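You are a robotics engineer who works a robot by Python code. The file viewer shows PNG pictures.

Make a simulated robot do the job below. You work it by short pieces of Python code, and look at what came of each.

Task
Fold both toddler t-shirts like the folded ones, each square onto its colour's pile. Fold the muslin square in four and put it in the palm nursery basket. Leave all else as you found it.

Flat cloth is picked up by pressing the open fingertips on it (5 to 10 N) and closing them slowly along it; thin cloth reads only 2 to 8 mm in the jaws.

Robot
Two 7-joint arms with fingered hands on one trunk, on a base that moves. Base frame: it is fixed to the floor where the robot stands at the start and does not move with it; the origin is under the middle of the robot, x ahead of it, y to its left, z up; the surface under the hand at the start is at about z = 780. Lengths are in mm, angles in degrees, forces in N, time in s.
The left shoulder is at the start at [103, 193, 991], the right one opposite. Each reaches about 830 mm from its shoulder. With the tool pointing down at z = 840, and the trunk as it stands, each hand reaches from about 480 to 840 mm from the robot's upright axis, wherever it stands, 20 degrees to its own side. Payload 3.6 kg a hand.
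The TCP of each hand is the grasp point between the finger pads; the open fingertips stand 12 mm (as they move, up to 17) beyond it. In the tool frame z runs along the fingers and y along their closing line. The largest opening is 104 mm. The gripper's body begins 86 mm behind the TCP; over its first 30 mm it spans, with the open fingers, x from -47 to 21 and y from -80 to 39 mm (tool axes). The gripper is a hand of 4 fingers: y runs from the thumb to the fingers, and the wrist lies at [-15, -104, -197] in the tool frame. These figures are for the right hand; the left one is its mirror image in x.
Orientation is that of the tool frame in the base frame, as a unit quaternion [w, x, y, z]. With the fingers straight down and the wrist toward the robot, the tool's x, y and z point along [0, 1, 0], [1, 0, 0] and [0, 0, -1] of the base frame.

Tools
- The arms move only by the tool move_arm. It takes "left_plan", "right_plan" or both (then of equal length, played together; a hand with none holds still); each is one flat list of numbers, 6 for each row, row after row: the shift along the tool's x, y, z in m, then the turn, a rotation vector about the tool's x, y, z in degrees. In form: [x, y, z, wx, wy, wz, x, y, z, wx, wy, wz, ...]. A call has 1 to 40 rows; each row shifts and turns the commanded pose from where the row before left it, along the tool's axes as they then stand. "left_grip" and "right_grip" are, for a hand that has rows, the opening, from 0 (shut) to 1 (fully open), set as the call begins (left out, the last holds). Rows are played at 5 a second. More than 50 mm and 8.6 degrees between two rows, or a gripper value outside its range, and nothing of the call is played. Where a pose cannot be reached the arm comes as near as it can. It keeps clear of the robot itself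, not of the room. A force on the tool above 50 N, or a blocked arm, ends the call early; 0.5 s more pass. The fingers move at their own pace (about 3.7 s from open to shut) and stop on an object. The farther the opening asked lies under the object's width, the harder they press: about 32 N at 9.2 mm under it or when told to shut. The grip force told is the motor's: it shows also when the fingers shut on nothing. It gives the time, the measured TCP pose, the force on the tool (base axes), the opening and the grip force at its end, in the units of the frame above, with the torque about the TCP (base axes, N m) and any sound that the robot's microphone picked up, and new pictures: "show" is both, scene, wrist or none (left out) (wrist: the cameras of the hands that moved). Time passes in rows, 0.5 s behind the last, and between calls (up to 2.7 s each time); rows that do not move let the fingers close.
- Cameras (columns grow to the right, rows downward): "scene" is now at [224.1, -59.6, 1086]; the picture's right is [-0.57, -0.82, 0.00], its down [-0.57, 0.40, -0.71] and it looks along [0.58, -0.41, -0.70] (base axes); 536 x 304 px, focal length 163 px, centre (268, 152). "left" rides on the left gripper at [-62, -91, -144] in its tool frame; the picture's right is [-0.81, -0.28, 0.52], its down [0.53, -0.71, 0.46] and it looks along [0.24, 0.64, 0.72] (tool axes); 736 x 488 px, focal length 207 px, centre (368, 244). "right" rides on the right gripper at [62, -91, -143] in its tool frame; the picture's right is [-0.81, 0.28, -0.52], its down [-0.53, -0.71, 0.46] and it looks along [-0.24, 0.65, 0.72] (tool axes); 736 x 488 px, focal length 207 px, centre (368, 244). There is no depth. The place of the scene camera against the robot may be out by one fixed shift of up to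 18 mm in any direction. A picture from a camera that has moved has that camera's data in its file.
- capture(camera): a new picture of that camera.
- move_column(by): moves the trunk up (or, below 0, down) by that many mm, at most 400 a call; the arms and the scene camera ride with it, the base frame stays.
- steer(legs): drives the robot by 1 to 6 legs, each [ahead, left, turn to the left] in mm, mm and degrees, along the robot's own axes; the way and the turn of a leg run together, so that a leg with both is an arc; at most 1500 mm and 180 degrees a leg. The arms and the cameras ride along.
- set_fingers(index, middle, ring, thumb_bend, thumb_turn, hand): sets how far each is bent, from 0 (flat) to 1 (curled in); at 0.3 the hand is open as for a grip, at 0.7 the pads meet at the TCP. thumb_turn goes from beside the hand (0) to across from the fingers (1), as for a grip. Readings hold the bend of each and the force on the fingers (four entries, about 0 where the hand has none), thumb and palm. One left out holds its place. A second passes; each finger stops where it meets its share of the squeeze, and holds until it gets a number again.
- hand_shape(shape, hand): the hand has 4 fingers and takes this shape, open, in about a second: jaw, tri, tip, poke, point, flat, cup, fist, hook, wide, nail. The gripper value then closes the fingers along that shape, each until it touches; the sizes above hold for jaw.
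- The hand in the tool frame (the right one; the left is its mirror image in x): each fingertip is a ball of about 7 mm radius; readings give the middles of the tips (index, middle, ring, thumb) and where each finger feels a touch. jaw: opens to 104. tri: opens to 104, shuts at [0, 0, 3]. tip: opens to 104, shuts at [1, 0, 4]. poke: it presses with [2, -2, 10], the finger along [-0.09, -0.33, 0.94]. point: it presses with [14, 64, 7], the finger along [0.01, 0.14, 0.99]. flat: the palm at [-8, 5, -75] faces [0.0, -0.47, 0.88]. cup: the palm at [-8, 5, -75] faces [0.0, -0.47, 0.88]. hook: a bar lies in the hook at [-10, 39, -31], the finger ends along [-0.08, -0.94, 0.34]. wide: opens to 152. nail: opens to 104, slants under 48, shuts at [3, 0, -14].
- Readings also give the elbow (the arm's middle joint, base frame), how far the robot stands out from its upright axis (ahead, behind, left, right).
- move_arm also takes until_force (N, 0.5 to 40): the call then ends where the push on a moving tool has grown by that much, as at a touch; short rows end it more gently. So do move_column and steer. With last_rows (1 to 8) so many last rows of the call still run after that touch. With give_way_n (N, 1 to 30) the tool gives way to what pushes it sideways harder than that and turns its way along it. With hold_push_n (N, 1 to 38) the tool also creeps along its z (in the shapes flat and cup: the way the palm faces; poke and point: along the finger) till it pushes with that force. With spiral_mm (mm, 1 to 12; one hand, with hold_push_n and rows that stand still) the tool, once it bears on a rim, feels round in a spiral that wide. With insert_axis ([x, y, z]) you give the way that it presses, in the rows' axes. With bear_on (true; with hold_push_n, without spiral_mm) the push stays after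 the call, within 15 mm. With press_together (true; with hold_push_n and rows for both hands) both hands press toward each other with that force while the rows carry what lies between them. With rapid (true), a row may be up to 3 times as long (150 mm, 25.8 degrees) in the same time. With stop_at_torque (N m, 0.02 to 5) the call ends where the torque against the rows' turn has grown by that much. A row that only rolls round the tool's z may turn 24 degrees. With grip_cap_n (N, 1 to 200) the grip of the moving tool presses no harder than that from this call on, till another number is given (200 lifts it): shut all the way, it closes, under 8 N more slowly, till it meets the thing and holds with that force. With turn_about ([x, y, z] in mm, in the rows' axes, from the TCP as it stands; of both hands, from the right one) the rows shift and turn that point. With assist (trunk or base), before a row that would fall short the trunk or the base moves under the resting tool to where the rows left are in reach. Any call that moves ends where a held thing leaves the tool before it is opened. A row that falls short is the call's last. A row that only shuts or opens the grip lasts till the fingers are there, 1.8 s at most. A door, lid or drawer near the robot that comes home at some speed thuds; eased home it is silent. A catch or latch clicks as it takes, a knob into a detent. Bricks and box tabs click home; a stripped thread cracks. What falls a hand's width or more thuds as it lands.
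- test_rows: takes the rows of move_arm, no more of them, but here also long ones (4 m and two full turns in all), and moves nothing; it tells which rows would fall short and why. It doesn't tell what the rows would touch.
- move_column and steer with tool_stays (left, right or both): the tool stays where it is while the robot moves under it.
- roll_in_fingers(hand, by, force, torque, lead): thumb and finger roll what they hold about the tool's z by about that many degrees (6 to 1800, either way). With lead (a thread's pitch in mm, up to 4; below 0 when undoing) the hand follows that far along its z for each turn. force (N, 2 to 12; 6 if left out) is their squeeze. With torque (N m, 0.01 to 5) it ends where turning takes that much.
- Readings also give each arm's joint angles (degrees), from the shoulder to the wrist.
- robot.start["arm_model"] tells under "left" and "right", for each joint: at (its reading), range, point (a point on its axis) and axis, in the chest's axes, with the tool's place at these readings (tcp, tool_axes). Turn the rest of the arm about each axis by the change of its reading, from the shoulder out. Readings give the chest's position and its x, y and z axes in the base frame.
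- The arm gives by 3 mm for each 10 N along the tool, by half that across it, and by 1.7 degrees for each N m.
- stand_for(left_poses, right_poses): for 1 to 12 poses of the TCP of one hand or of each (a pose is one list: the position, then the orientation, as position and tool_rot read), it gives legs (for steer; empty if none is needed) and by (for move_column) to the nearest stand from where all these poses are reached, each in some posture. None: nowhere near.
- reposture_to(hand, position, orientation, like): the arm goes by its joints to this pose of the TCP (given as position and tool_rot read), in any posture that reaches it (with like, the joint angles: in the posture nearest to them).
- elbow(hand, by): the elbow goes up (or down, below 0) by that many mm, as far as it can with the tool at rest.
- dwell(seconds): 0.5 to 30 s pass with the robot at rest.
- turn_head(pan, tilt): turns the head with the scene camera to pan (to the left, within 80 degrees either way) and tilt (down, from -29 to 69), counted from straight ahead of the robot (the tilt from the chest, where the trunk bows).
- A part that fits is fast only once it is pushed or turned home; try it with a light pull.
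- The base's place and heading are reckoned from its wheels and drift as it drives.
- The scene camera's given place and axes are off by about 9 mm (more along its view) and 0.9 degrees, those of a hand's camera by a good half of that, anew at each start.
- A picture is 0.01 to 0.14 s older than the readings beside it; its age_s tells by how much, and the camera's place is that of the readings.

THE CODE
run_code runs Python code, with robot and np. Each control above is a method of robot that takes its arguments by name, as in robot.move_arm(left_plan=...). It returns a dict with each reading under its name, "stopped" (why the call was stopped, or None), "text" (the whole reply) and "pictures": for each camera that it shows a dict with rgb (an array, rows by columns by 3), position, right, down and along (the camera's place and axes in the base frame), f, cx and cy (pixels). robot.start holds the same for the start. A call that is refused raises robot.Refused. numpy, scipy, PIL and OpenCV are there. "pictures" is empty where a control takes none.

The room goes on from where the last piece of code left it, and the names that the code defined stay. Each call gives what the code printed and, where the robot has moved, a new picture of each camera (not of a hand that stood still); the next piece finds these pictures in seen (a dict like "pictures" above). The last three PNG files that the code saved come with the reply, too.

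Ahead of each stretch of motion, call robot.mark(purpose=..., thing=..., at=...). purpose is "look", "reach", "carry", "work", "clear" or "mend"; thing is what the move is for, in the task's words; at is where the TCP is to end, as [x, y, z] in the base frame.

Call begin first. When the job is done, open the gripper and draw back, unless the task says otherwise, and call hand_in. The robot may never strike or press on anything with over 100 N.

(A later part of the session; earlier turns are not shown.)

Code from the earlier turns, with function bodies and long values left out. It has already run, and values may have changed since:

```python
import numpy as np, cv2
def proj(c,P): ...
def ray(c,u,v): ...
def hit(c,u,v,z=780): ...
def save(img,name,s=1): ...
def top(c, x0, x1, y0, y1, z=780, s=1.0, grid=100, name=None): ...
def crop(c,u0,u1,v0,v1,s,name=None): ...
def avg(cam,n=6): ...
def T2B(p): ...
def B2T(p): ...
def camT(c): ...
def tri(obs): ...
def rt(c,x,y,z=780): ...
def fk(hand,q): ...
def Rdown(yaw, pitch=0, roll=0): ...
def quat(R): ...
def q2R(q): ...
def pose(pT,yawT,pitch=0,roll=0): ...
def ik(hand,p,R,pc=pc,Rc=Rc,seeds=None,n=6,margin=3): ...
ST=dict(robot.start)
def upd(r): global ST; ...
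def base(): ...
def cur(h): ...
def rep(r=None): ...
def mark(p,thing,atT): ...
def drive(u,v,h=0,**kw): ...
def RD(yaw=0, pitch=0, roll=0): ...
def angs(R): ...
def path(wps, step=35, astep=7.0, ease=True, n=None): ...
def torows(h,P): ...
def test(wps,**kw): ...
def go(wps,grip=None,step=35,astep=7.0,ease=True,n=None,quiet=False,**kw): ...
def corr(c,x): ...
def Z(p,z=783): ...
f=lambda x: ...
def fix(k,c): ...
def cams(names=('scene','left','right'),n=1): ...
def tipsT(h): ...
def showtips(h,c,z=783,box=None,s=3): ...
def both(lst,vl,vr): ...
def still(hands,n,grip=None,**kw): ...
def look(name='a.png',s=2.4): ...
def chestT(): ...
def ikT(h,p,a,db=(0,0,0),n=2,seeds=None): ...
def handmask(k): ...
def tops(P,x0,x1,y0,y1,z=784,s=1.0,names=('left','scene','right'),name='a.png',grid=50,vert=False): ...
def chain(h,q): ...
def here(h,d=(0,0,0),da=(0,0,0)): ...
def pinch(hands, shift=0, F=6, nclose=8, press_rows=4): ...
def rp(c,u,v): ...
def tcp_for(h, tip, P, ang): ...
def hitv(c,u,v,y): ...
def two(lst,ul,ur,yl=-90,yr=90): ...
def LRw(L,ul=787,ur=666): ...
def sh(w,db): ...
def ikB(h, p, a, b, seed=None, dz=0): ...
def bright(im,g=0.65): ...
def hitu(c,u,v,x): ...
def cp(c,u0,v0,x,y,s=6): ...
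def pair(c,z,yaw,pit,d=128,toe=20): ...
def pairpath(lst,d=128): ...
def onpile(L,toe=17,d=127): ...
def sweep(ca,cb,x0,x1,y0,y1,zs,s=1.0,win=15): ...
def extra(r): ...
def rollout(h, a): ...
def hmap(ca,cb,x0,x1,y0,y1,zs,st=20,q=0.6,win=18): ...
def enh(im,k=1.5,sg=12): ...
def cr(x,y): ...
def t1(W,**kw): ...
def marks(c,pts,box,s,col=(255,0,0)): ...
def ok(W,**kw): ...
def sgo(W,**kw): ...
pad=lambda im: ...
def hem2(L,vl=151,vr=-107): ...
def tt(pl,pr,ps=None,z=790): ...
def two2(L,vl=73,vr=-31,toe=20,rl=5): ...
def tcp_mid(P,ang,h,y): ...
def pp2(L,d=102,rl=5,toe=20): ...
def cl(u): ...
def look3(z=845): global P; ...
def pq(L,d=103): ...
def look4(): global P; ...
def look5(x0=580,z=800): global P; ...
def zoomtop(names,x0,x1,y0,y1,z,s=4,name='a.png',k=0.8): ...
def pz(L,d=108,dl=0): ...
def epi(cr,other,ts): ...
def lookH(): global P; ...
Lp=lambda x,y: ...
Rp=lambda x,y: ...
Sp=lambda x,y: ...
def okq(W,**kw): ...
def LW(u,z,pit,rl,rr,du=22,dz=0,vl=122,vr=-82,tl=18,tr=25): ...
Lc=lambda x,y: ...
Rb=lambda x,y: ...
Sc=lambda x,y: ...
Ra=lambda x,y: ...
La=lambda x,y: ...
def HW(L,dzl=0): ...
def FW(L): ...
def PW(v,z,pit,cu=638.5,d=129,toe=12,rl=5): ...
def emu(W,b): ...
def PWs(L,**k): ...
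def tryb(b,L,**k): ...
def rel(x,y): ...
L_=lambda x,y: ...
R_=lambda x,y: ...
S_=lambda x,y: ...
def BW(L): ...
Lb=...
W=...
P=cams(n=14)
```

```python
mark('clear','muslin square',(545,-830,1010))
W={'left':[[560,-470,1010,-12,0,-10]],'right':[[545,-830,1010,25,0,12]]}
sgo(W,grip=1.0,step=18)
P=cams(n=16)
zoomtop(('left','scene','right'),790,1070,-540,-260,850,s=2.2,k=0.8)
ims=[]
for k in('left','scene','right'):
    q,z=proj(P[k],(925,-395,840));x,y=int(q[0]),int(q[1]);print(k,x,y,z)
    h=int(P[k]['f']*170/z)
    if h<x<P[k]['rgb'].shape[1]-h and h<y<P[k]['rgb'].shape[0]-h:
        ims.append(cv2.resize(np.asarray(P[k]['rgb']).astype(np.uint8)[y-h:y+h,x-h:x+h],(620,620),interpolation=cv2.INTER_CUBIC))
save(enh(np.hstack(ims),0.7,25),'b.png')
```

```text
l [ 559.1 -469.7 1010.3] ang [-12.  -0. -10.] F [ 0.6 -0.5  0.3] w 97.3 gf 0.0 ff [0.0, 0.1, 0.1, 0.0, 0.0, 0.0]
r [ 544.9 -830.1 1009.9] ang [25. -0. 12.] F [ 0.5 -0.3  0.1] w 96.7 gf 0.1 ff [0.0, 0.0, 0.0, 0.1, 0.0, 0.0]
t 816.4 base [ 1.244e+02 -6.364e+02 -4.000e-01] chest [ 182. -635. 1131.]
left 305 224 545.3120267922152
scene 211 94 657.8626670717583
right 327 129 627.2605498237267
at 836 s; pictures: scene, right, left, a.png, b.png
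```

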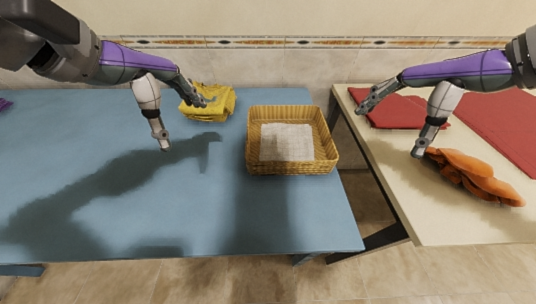

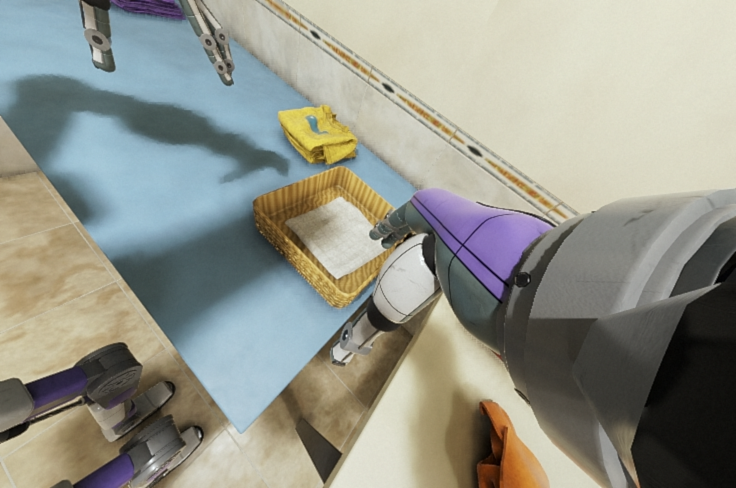

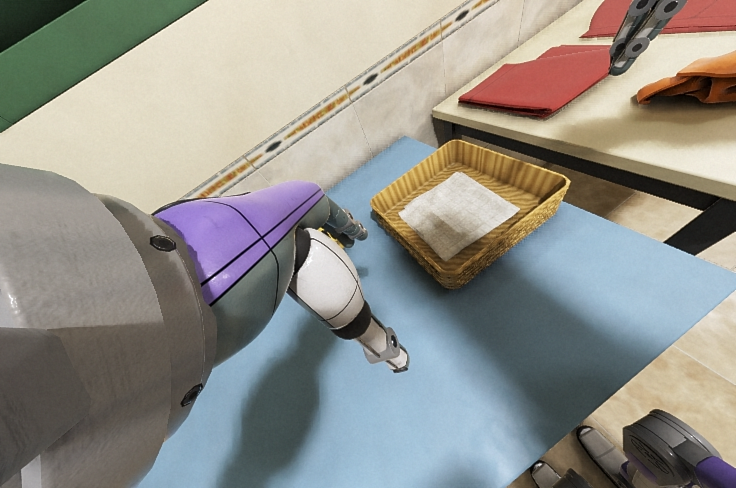

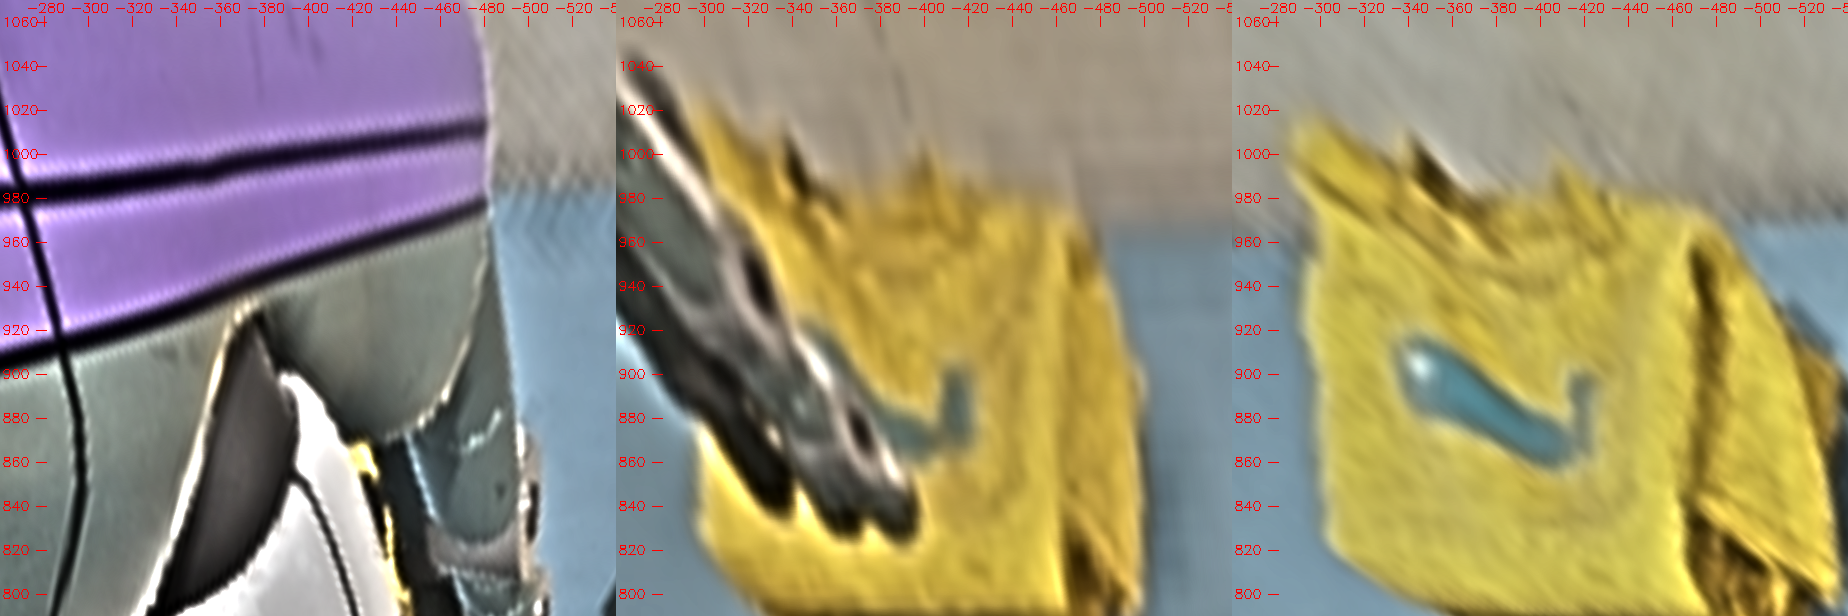

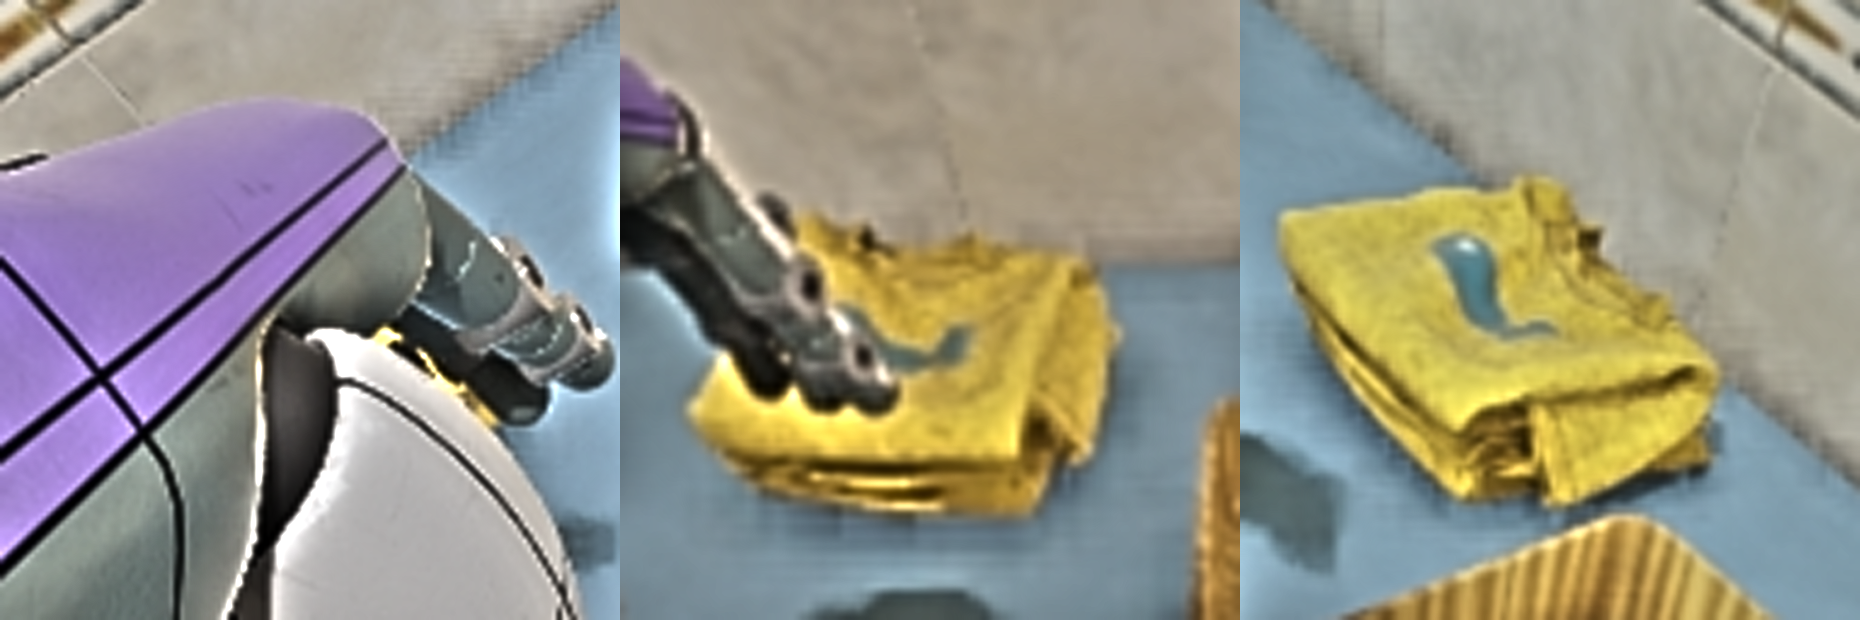

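```python
P=cams(n=30)
a=enh(crop(P['right'],270,370,95,175,10),1.0,30);b=enh(crop(P['scene'],180,250,72,128,14),1.0,30)
b=np.pad(b,((0,a.shape[0]-b.shape[0]),(0,0),(0,0)))
save(np.hstack([a,b]),'a.png')
print(P['right']['position'],P['scene']['position'])
import glob,os
fs=sorted(glob.glob('/workdir/runs/start0/*'),key=os.path.getmtime);print(len(fs),fs[-40:])
```

```text
[ 447.68015006 -840.1354791  1162.4       ] [ 330.23507316 -622.77055382 1203.86388814]
9 ['/workdir/runs/start0/now.json', '/workdir/runs/start0/printed.txt', '/workdir/runs/start0/d.png', '/workdir/runs/start0/e.png', '/workdir/runs/start0/f.png', '/workdir/runs/start0/c.png', '/workdir/runs/start0/b.png', '/workdir/runs/start0/pics', '/workdir/runs/start0/a.png']
at 874 s; pictures: a.png
```

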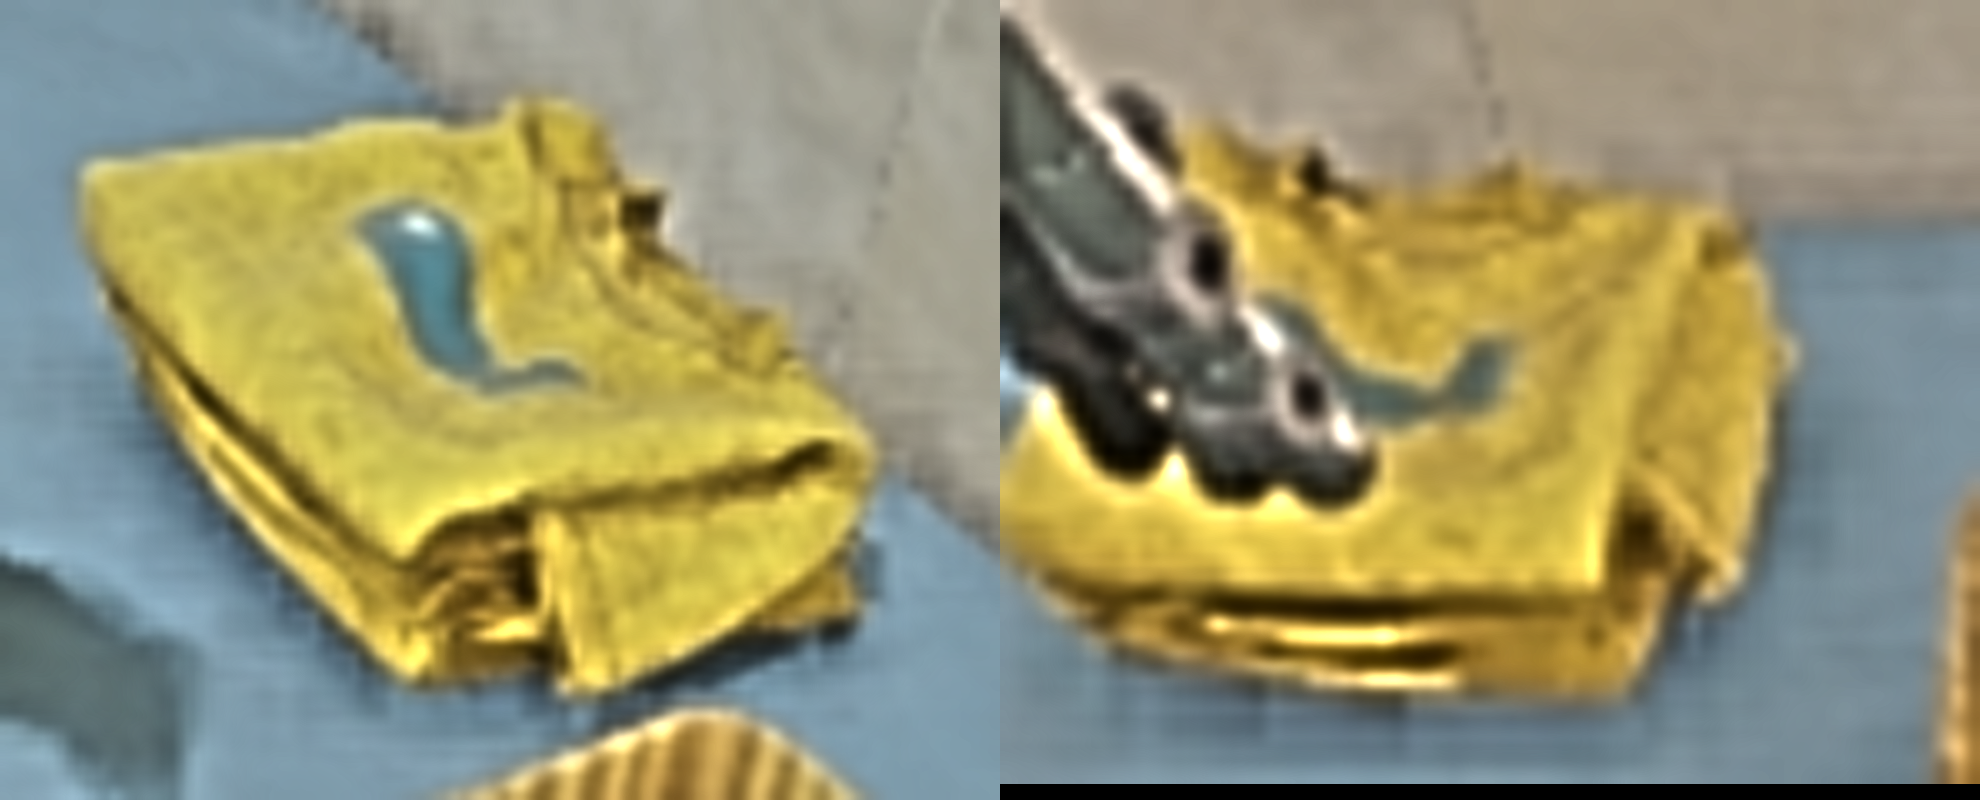

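```python
R_=lambda x,y:cp(P['right'],270,95,x,y,10)
S_=lambda x,y:cp(P['scene'],180,72,x-1000,y,14)
for n,a,b in [('tip',(580,690),(1715,598)),('cuff top',(540,512),(1625,465)),('shirt near right',(400,555),(1597,585)),('shoulder',(865,445),(1730,225)),('pile near right',(410,685),(1630,692)),('pile far right',(858,615),(1790,355)),('tail',(575,372),(1500,345)),('collar r',(765,320),(1515,165)),('left shoulder',(530,100),(1200,128))]:
    print(n,tri([R_(*a),S_(*b)]))
fs=sorted(glob.glob('/workdir/runs/start0/pics/*'),key=os.path.getmtime);print(len(fs),fs[-8:])
```

```text
tip (array([ 873.2, -470.2,  784.7]), array([0.2, 0.2]))
cuff top (array([ 855.8, -458.3,  840.1]), array([1.2, 1.2]))
shirt near right (array([ 807.4, -459.1,  837.4]), array([1.3, 1.3]))
shoulder (array([ 976. , -469.4,  844.8]), array([1.2, 1.2]))
pile near right (array([ 820.2, -456.2,  791.8]), array([1.1, 1.1]))
pile far right (array([ 989.1, -478.3,  790.4]), array([1., 1.]))
tail (array([ 903.7, -416.2,  847.2]), array([0.2, 0.2]))
collar r (array([1002.9, -399.9,  844.3]), array([2.8, 2.8]))
left shoulder (array([ 959.3, -327.2,  876.4]), array([3.9, 3.9]))
7304 ['/workdir/runs/start0/pics/588_left.json', '/workdir/runs/start0/pics/1897_scene.json', '/workdir/runs/start0/pics/501_left.png', '/workdir/runs/start0/pics/439_right.json', '/workdir/runs/start0/pics/2630_left.json', '/workdir/runs/start0/pics/2812_left.json', '/workdir/runs/start0/pics/1345_left.json', '/workdir/runs/start0/pics/3529_left.png']
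at 874 s; pictures: none, as the robot has not moved
```

```python
import json,re
d='/workdir/runs/start0/pics/'
js=sorted([f for f in os.listdir(d) if f.endswith('_right.json')],key=lambda f:int(f.split('_')[0]))
print(json.load(open(d+js[-1])))
best=[]
for f in js[-200:]:
    j=json.load(open(d+f));p=B2T(j['position']);best.append((f,np.round(p).tolist()))
prev=None
for f,p in best:
    if prev is None or np.linalg.norm(np.array(p)-prev)>5: print(f,p)
    prev=np.array(p)
```

```text
{'position': [-126.7, -943.5, 1162.4], 'right': [0.0974, -0.9362, 0.3377], 'down': [-0.7798, -0.2825, -0.5586], 'along': [0.6184, -0.2089, -0.7576], 'f': 207.1, 'cx': 368.0, 'cy': 244.0, 'age_s': 0.078}
3241_right.json [606.0, 162.0, 1125.0]
3275_right.json [612.0, -82.0, 971.0]
3369_right.json [579.0, -693.0, 1209.0]
3454_right.json [625.0, -833.0, 1195.0]
3481_right.json [586.0, -729.0, 1124.0]
3515_right.json [639.0, -736.0, 1217.0]
3548_right.json [757.0, -746.0, 1146.0]
3575_right.json [587.0, -706.0, 1004.0]
3602_right.json [581.0, -720.0, 961.0]
3632_right.json [583.0, -701.0, 971.0]
3671_right.json [555.0, -805.0, 1120.0]
3720_right.json [448.0, -840.0, 1162.0]
at 874 s; pictures: none, as the robot has not moved
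```

```python
from PIL import Image
def oldavg(n0,n1,cam):
    fs=[f for f in os.listdir(d) if f.endswith('_'+cam+'.png') and n0<=int(f.split('_')[0])<=n1]
    return np.mean([np.asarray(Image.open(d+f).convert('RGB')).astype(float) for f in fs],0).astype(np.uint8),len(fs)
im,n=oldavg(3548,3572,'right');print(n)
save(enh(cv2.resize(im[180:325,30:255],None,fx=7,fy=7,interpolation=cv2.INTER_CUBIC),1.0,30),'a.png')
im2,n=oldavg(3671,3715,'right');print(n)
save(enh(cv2.resize(im2[60:165,250:370],None,fx=11,fy=11,interpolation=cv2.INTER_CUBIC),1.0,30),'b.png')
im3,n=oldavg(3475,3510,'left');print(n)
save(enh(cv2.resize(im3[280:425,235:355],None,fx=8,fy=8,interpolation=cv2.INTER_CUBIC),1.0,30),'c.png')
```

```text
9
15
15
at 874 s; pictures: a.png, b.png, c.png
```

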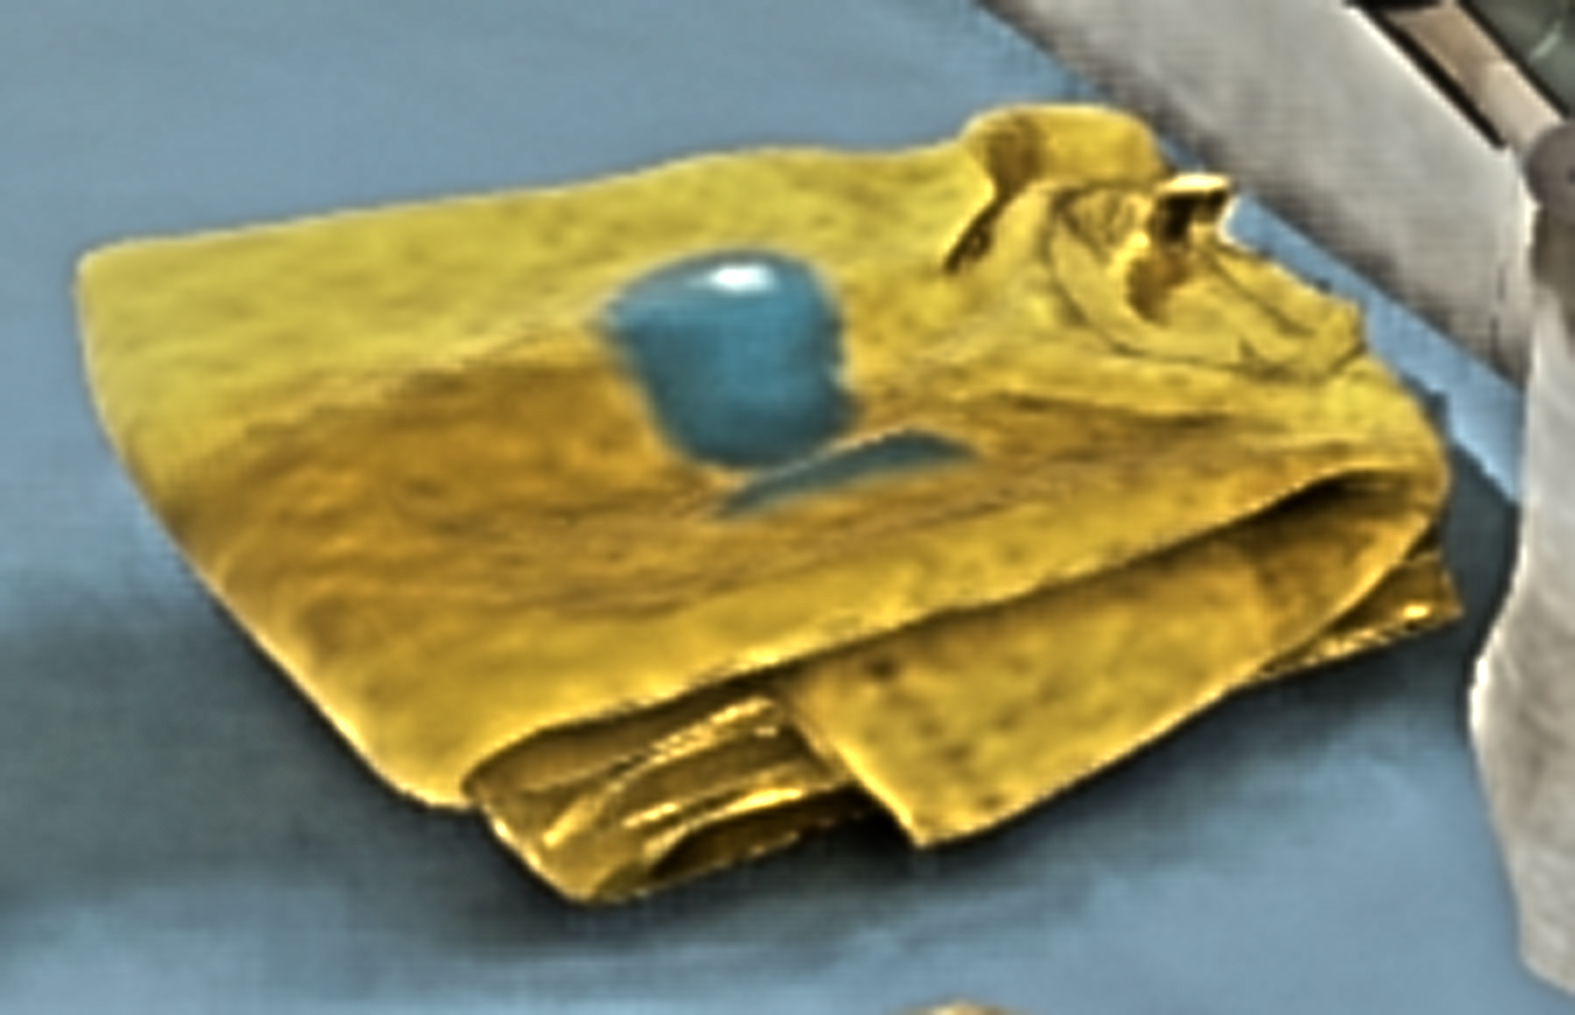

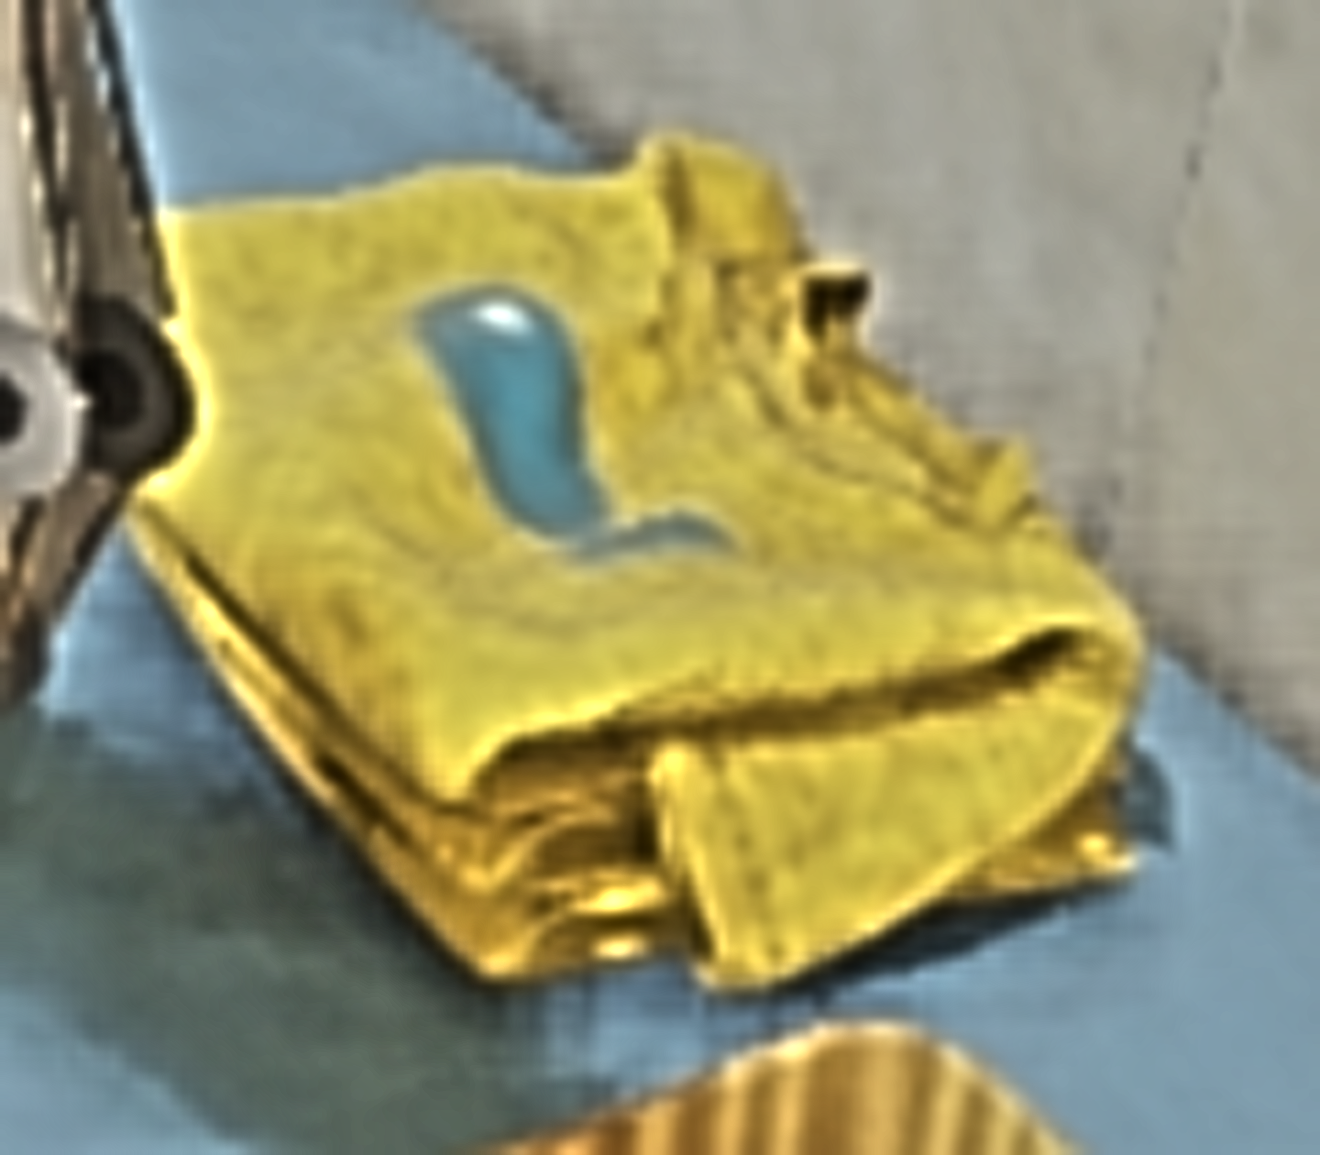

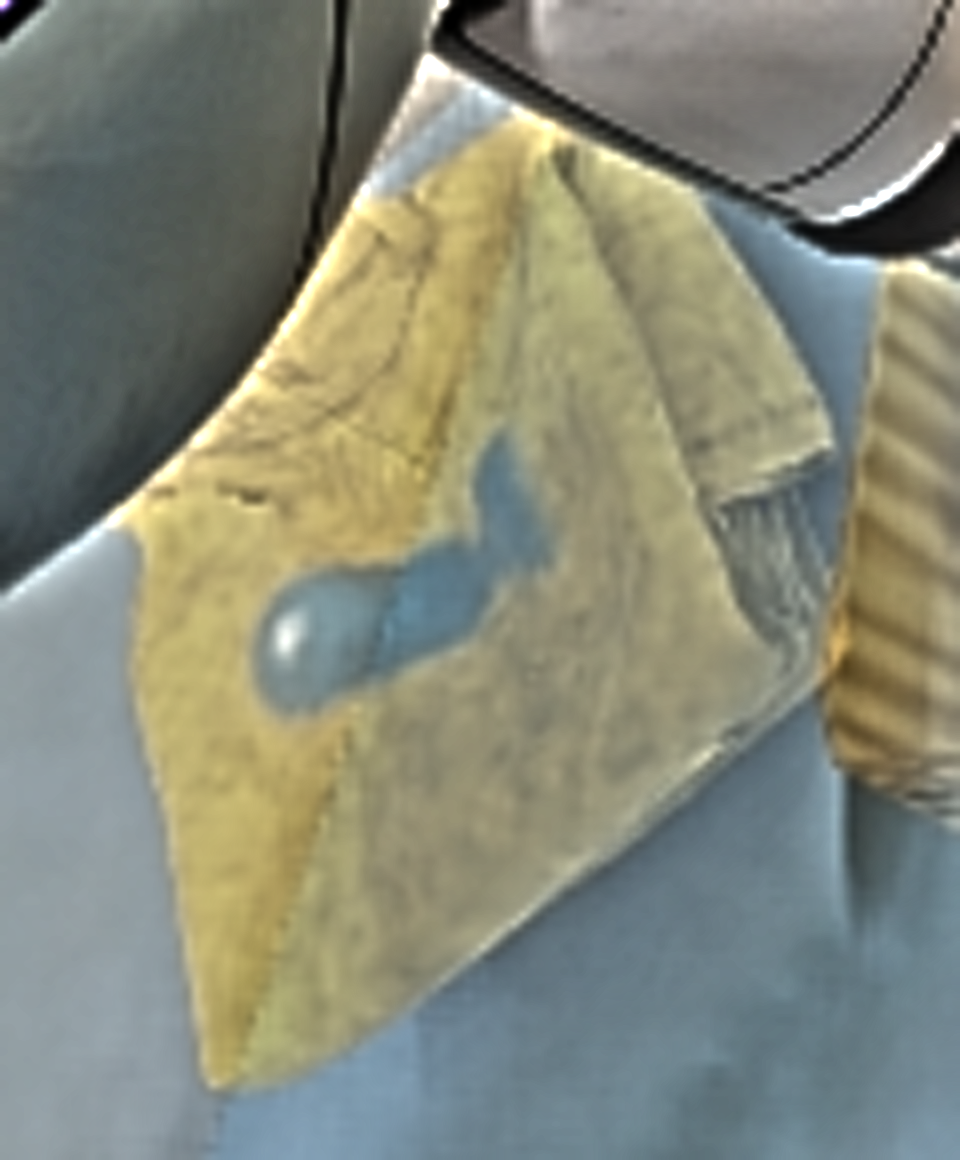

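```python
def oldcam(n0,n1,cam):
    im,n=oldavg(n0,n1,cam)
    f=[f for f in os.listdir(d) if f.endswith('_'+cam+'.json') and n0<=int(f.split('_')[0])<=n1][0]
    j=json.load(open(d+f));j['rgb']=im
    return fix(cam,j)
C1=oldcam(3548,3572,'right');C2=oldcam(3671,3715,'right');print(np.round(C1['position']),np.round(C2['position']))
A_=lambda x,y:cp(C1,30,180,x,y,7)
B_=lambda x,y:cp(C2,250,60,x,y,11)
for n,o in [('tip',[A_(918,848),B_(735,990),R_(580,690),S_(1715,598)]),
            ('cuff top',[A_(770,690),B_(660,745),R_(540,512),S_(1625,465)]),
            ('near right',[A_(465,790),B_(455,795),R_(400,555),S_(1597,585)]),
            ('hole end',[A_(1400,472),B_(1070,630),R_(825,445)]),
            ('pile nr',[A_(590,903),B_(495,978),R_(410,685),S_(1630,692)]),
            ('pile fr',[A_(1460,612),B_(1135,870),R_(858,615),S_(1790,355)]),
            ('tail',[A_(978,455),B_(738,545),R_(580,375),S_(1505,345)]),
            ('eye',[A_(745,275),B_(502,315),R_(415,225)]),
            ('near left',[A_(85,260),R_(88,168)]),
            ('collar l',[A_(1200,180),B_(835,268),R_(640,195),S_(1315,152)])]:
    print(n,tri(o))
hmap(C1,C2,800,1000,-510,-300,np.arange(780,885,1.5),st=20,q=0.3,win=22)
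```

```text
[ 757. -746. 1146.] [ 555. -805. 1120.]
tip (array([ 874.8, -469.8,  783.3]), array([1. , 0.2, 0.9, 0.1]))
cuff top (array([ 859.8, -457. ,  836.2]), array([2.7, 0.8, 2.1, 2.2]))
near right (array([ 818.4, -451.8,  829.1]), array([3.7, 2.8, 3.6, 3.4]))
hole end (array([ 999.7, -440. ,  821.9]), array([6.3, 4.4, 1.9]))
pile nr (array([ 829.5, -450.2,  784.2]), array([3. , 2.4, 2.9, 2.8]))
pile fr (array([ 999.8, -473.9,  784.5]), array([2.2, 1.1, 2.9, 2. ]))
tail (array([ 916.9, -411. ,  839.2]), array([3.3, 1.3, 3.7, 1.8]))
eye (array([ 913.8, -333.5,  842.8]), array([1.9, 2.2, 0.6]))
near left (array([ 835.1, -287.2,  837.8]), array([1.3, 1.3]))
collar l (array([1013.9, -331.5,  844.8]), array([4.5, 3.4, 4.6, 3.4]))
     -310 -330 -350 -370 -390 -410 -430 -450 -470 -490
 990  831  808  831  817  844  831    .  799  786  846
 970  834  837    .  817  837  865    .  846  847  795
 950  837    .  862  837  858    .  832  846  852  793
 930  865  865  826  867    .  789  829  843  844  798
 910  870  871  828    .    .  843    .  844  849  808
 890  819  879  844  832    .  877  883  843  841  802
 870  864  867  847  834  879    .  859  805  846  795
 850    .    .    .  877    .    .  864  847  847  789
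 830    .    .  876  793  790  823  780  849  850  796
 810  883  867  861  795  790  823  780  780    .    .
at 874 s; pictures: none, as the robot has not moved
```

```python
def flatpose(tip,yaw,pit,off=(-8,106,-19)):
    return list(np.array(tip,float)-RD(yaw,pit,0)@np.array(off))+[yaw,pit,0]
for b in [(255,-480,0),(255,-440,0)]:
  for yl,yr in[(-70,70),(-80,80)]:
    W={'left':[[800,-400,960,-50,0,0],[905,-440,900,yl,0,0],[905,-445,835,yl,0,0],[905,-440,880,yl,15,0]],
       'right':[[780,-640,980,50,0,0],flatpose((880,-530,885),yr,5),flatpose((880,-500,838),yr,8),flatpose((890,-410,836),yr,8)]}
    print(b,yl,ok(emu(W,np.array(b,float)),step=45,astep=8))
```

```text
(255, -480, 0) -70 True
(255, -480, 0) -80 True
(255, -440, 0) -70 True
(255, -440, 0) -80 True
at 877 s; pictures: scene
```

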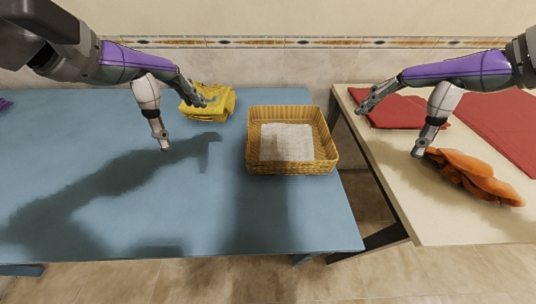

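```python
P=cams()
print(base(), cur('left'), cur('right'))
from PIL import Image
for k in P:
    Image.fromarray(P[k]['rgb']).save(f'/tmp/c_{k}.png')
```

```text
[ 1.24351804e+02 -6.36431574e+02 -4.00000000e-01] (array([ 559.06594176, -469.73244806, 1010.3       ]), array([[ 2.03645991e-01,  9.78366120e-01, -3.64423721e-02],
       [ 9.63676286e-01, -2.06879711e-01, -1.68904712e-01],
       [-1.72789835e-01, -7.21882333e-04, -9.84958452e-01]])) (array([ 544.90493601, -830.11844379, 1009.9       ]), array([[-0.4074301 ,  0.90844441, -0.09343164],
       [ 0.888071  ,  0.41797578,  0.19137957],
       [ 0.21290986, -0.00500013, -0.97705905]]))
at 880 s; pictures: c_scene.png, c_left.png, c_right.png
```

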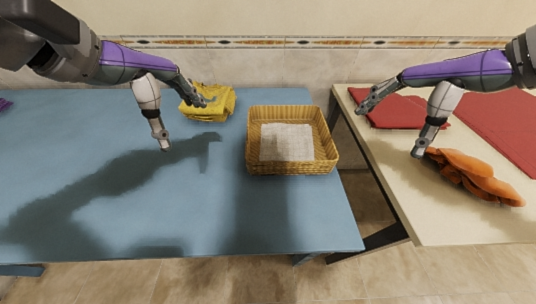

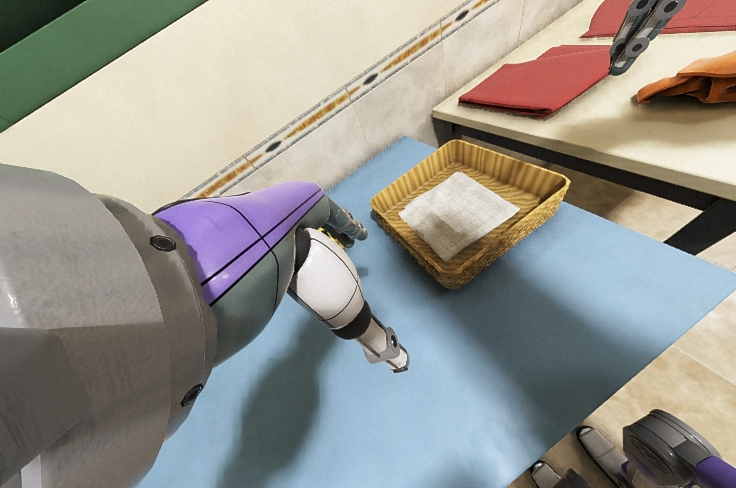

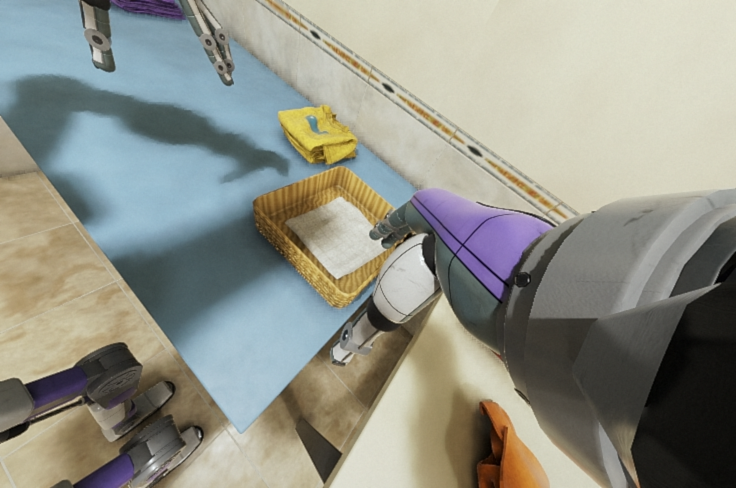

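```python
P=cams(n=4)
a=crop(P['right'],265,375,90,180,8)
b=crop(P['scene'],165,250,70,135,10)
save(enh(a,0.8,25),'/tmp/a.png');save(enh(b,0.8,25),'/tmp/b.png')
print(ST['robot x, y, heading']);print(ST['text'] if 'text' in ST else '')
```

```text
[-270.4, -589.4, -36.1]
t: 0.0
left_position: [590.4, 28.0, 1017.6]
left_tool_rot: [0.0, 0.706, 0.708, 0.0]
left_contact_force: [0.0, 0.0, 0.0]
left_moment: [0.0, 0.0, 0.0]
left_gripper_width: 103.7
left_finger_force: 0.0
left_shape: jaw
left_bend: [0.3, 0.3, 0.3, 0.3, 0.97]
left_finger forces: [0.0, 0.0, 0.0, 0.0, 0.0, 0.0]
left_fingertips: [[-5.8, 58.6, 2.6], [11.1, 58.9, 4.1], [28.6, 59.6, 0.4], [-0.2, -58.8, 2.4]]
left_joint angles: [149.5, 23.0, -77.1, 89.4, 75.2, -96.2, 64.0]
left_elbow: [379.0, 288.0, 1105.0]
right_position: [427.9, -351.4, 973.6]
right_tool_rot: [0.0, 0.707, 0.707, 0.0]
right_contact_force: [0.0, 0.0, 0.0]
right_moment: [0.0, 0.0, 0.0]
right_gripper_width: 103.7
right_finger_force: 0.0
right_shape: jaw
right_bend: [0.3, 0.3, 0.3, 0.3, 0.97]
right_finger forces: [0.0, 0.0, 0.1, 0.0, 0.0, 0.1]
right_fingertips: [[6.5, 58.1, 3.1], [-10.7, 59.1, 4.3], [-28.6, 59.4, 0.1], [-0.4, -59.0, 1.5]]
right_joint angles: [67.1, 122.7, -10.3, 124.2, 109.4, -57.2, 27.9]
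right_elbow: [49.0, -458.0, 1149.0]
trunk travel left (down, up): [-219.0, 317.0]
robot x, y, heading: [0.3, 1.5, -0.0]
stands out: [670.0, 300.0, 360.0, 530.0]
chest position: [87.6, -0.0, 1003.8]
chest axes: [[0.7838, 0.0, -0.621], [0.0, 1.0, 0.0], [0.621, 0.0, 0.7838]]
head pan, tilt: [-35.1, 44.5]
at 886 s; pictures: a.png, b.png
```

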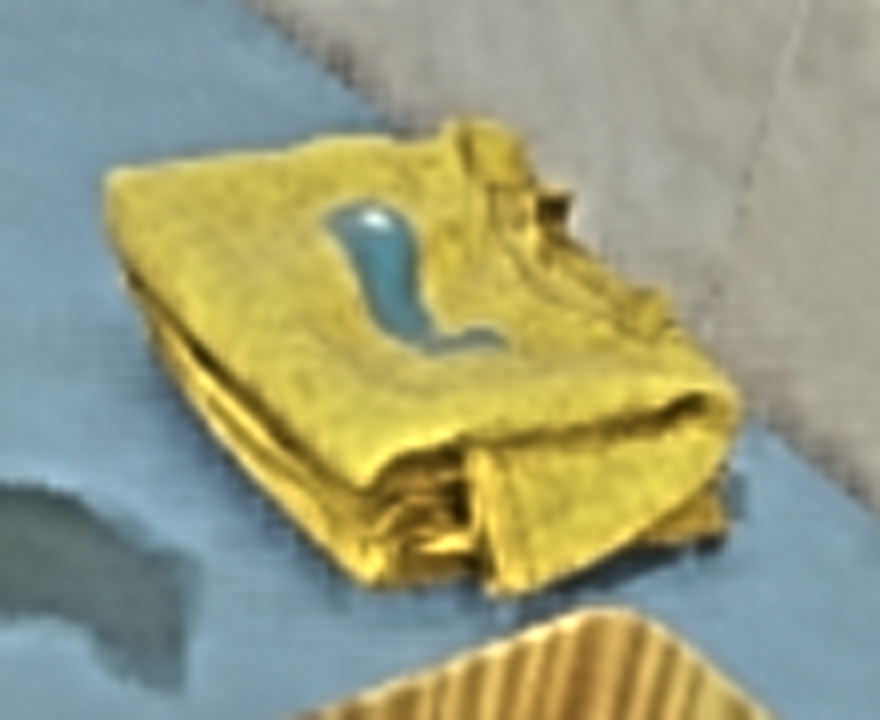

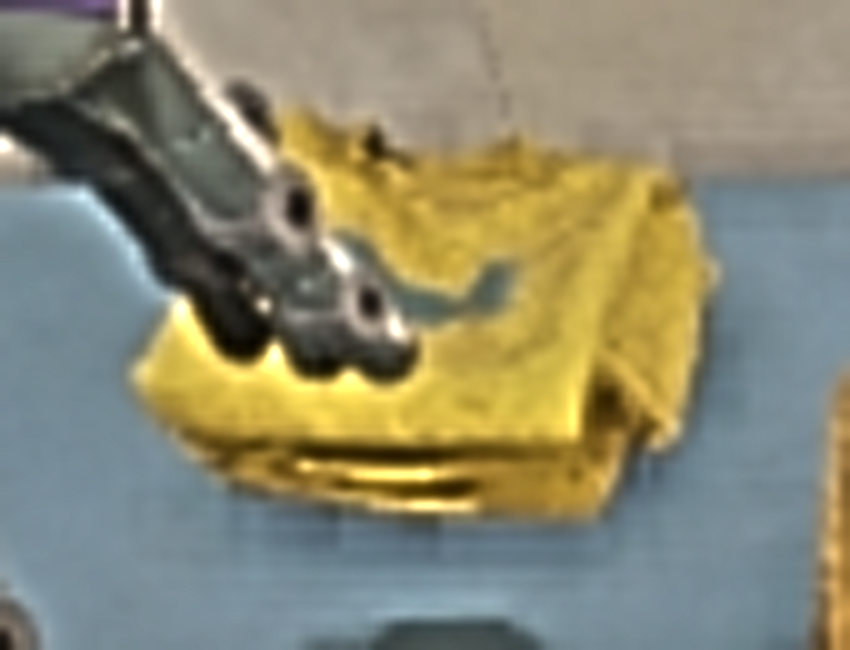

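```python
mark('reach','yellow t-shirt',(690,-294,1010))
r=drive(255,-460,0)
print(base(),here('left'),here('right'))
P=cams(n=3)
b=crop(P['scene'],190,350,80,200,6)
save(enh(b,0.8,25),'/tmp/b.png')
```

```text
l [ 689.  -285.1 1009.4] ang [-11.  -0. -10.] F [ 0.7 -0.3  0.2] w 97.3 gf 0.1 ff [0.1, 0.0, 0.0, 0.0, 0.0, 0.0]
r [ 679.7 -645.1 1009.7] ang [26. -0. 12.] F [0.4 0.1 0. ] w 96.7 gf 0.0 ff [0.0, 0.1, 0.0, 0.0, 0.0, 0.0]
t 888.8 base [ 2.495e+02 -4.570e+02  4.000e-01] chest [ 314. -455. 1131.]
[ 2.4946119e+02 -4.5700855e+02  4.0000000e-01] [np.float64(688.9617459364051), np.float64(-285.1460724545586), np.float64(1009.4), np.float64(-11.065030909988812), np.float64(-0.05294591409926566), np.float64(-10.100035252338326)] [np.float64(679.6703440228182), np.float64(-645.111403910909), np.float64(1009.7), np.float64(25.503888435410037), np.float64(-0.009280969662807009), np.float64(11.978863265341445)]
at 893 s; pictures: scene, right, left, b.png
```

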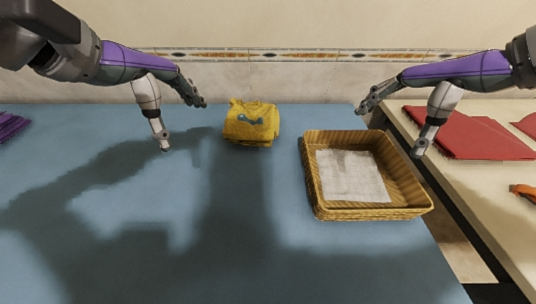

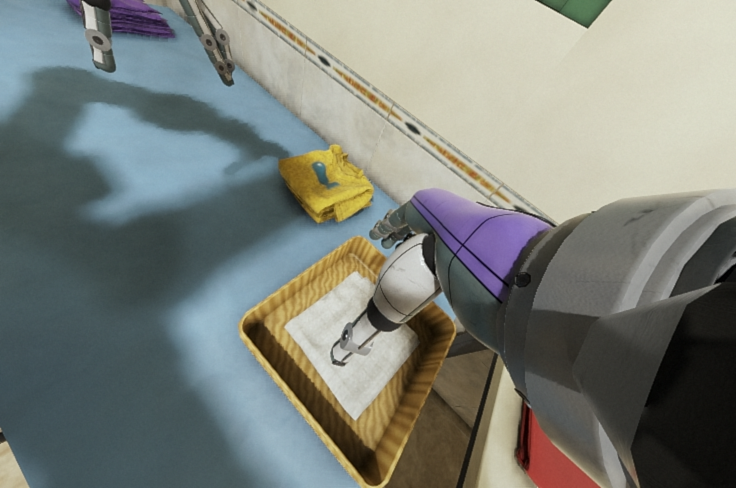

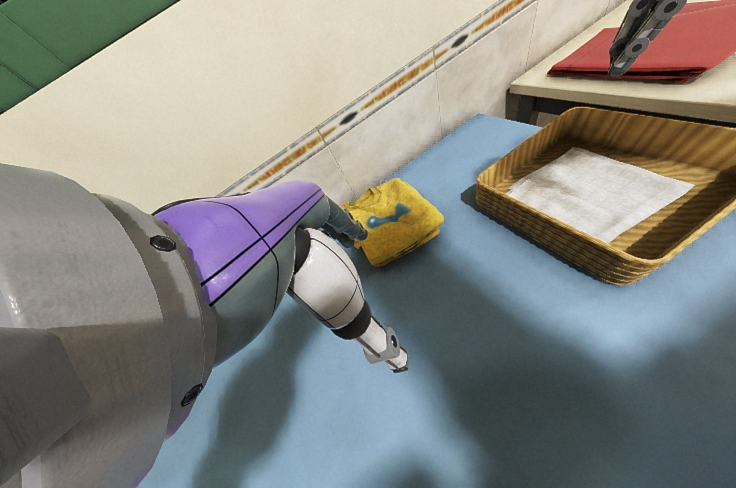

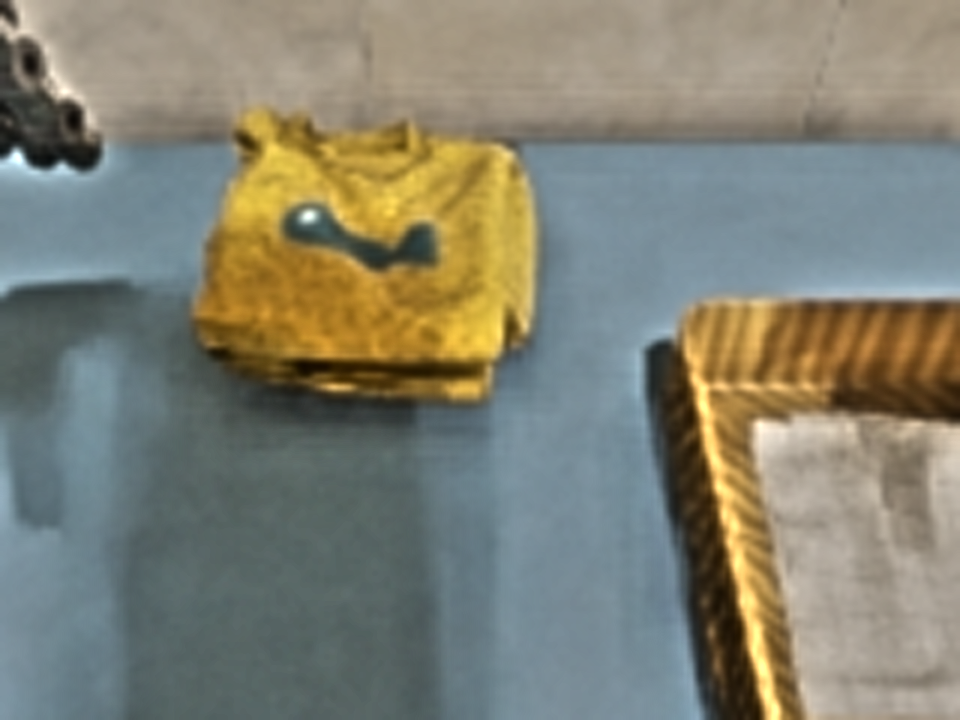

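```python
mark('reach','yellow t-shirt sleeve',(851,-627,850))
r=robot.hand_shape(shape='flat',hand='right');rep(r)
print(ST['right_fingertips'])
for yaw,pit in((75,8),(80,8),(80,0),(85,0)):
    w=flatpose((885,-425,836),yaw,pit);R=RD(*w[3:])
    print(yaw,pit,np.round(w,0),'\n',np.round(np.array(w[:3])+np.array(ST['right_fingertips'])@R.T,0).tolist(),np.round(np.array(w[:3])+R@np.array([-8,5,-75]),0))
    w=flatpose((885,-490,836),yaw,pit);R=RD(*w[3:])
    print('   start',np.round(np.array(w[:3])+np.array(ST['right_fingertips'])@R.T,0).tolist(),np.round(np.array(w[:3])+R@np.array([-8,5,-75]),0))
```

```text
l [ 687.6 -287.  1010.1] ang [-11.  -0. -10.] F [ 0.4 -0.7  0. ] w 97.3 gf 0.0 ff [0.0, 0.0, 0.0, 0.0, 0.0, 0.0]
r [ 678.3 -647.  1009.9] ang [25.  0. 12.] F [ 0.4 -0.1 -0.1] w 0.0 gf 0.1 ff [0.0, 0.1, 0.1, 0.1, 0.0, 0.0]
t 894.3 base [ 2.492e+02 -4.575e+02  4.000e-01] chest [ 313. -457. 1131.]
[[11.4, 93.2, -19.5], [-10.9, 101.9, -15.4], [-32.5, 96.4, -21.4], [46.2, 52.5, -46.4]]
75 8 [ 851. -522.  802.   75.    8.    0.] 
 [[863.0, -432.0, 835.0], [887.0, -429.0, 832.0], [906.0, -441.0, 837.0], [818.0, -466.0, 856.0]] [ 857. -529.  877.]
   start [[863.0, -497.0, 835.0], [887.0, -494.0, 832.0], [906.0, -506.0, 837.0], [818.0, -531.0, 856.0]] [ 857. -594.  877.]
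80 8 [ 859. -524.  802.   80.    8.    0.] 
 [[864.0, -434.0, 835.0], [887.0, -429.0, 832.0], [907.0, -439.0, 837.0], [822.0, -472.0, 856.0]] [ 866. -531.  877.]
   start [[864.0, -499.0, 835.0], [887.0, -494.0, 832.0], [907.0, -504.0, 837.0], [822.0, -537.0, 856.0]] [ 866. -596.  877.]
80 0 [ 859. -528.  817.   80.    0.    0.] 
 [[864.0, -434.0, 836.0], [887.0, -430.0, 832.0], [907.0, -439.0, 838.0], [822.0, -468.0, 863.0]] [ 867. -524.  892.]
   start [[864.0, -499.0, 836.0], [887.0, -495.0, 832.0], [907.0, -504.0, 838.0], [822.0, -533.0, 863.0]] [ 867. -589.  892.]
85 0 [ 868. -530.  817.   85.    0.    0.] 
 [[865.0, -436.0, 836.0], [888.0, -429.0, 832.0], [909.0, -437.0, 838.0], [826.0, -474.0, 863.0]] [ 876. -526.  892.]
   start [[865.0, -501.0, 836.0], [888.0, -494.0, 832.0], [909.0, -502.0, 838.0], [826.0, -539.0, 863.0]] [ 876. -591.  892.]
at 895 s; pictures: scene, right
```

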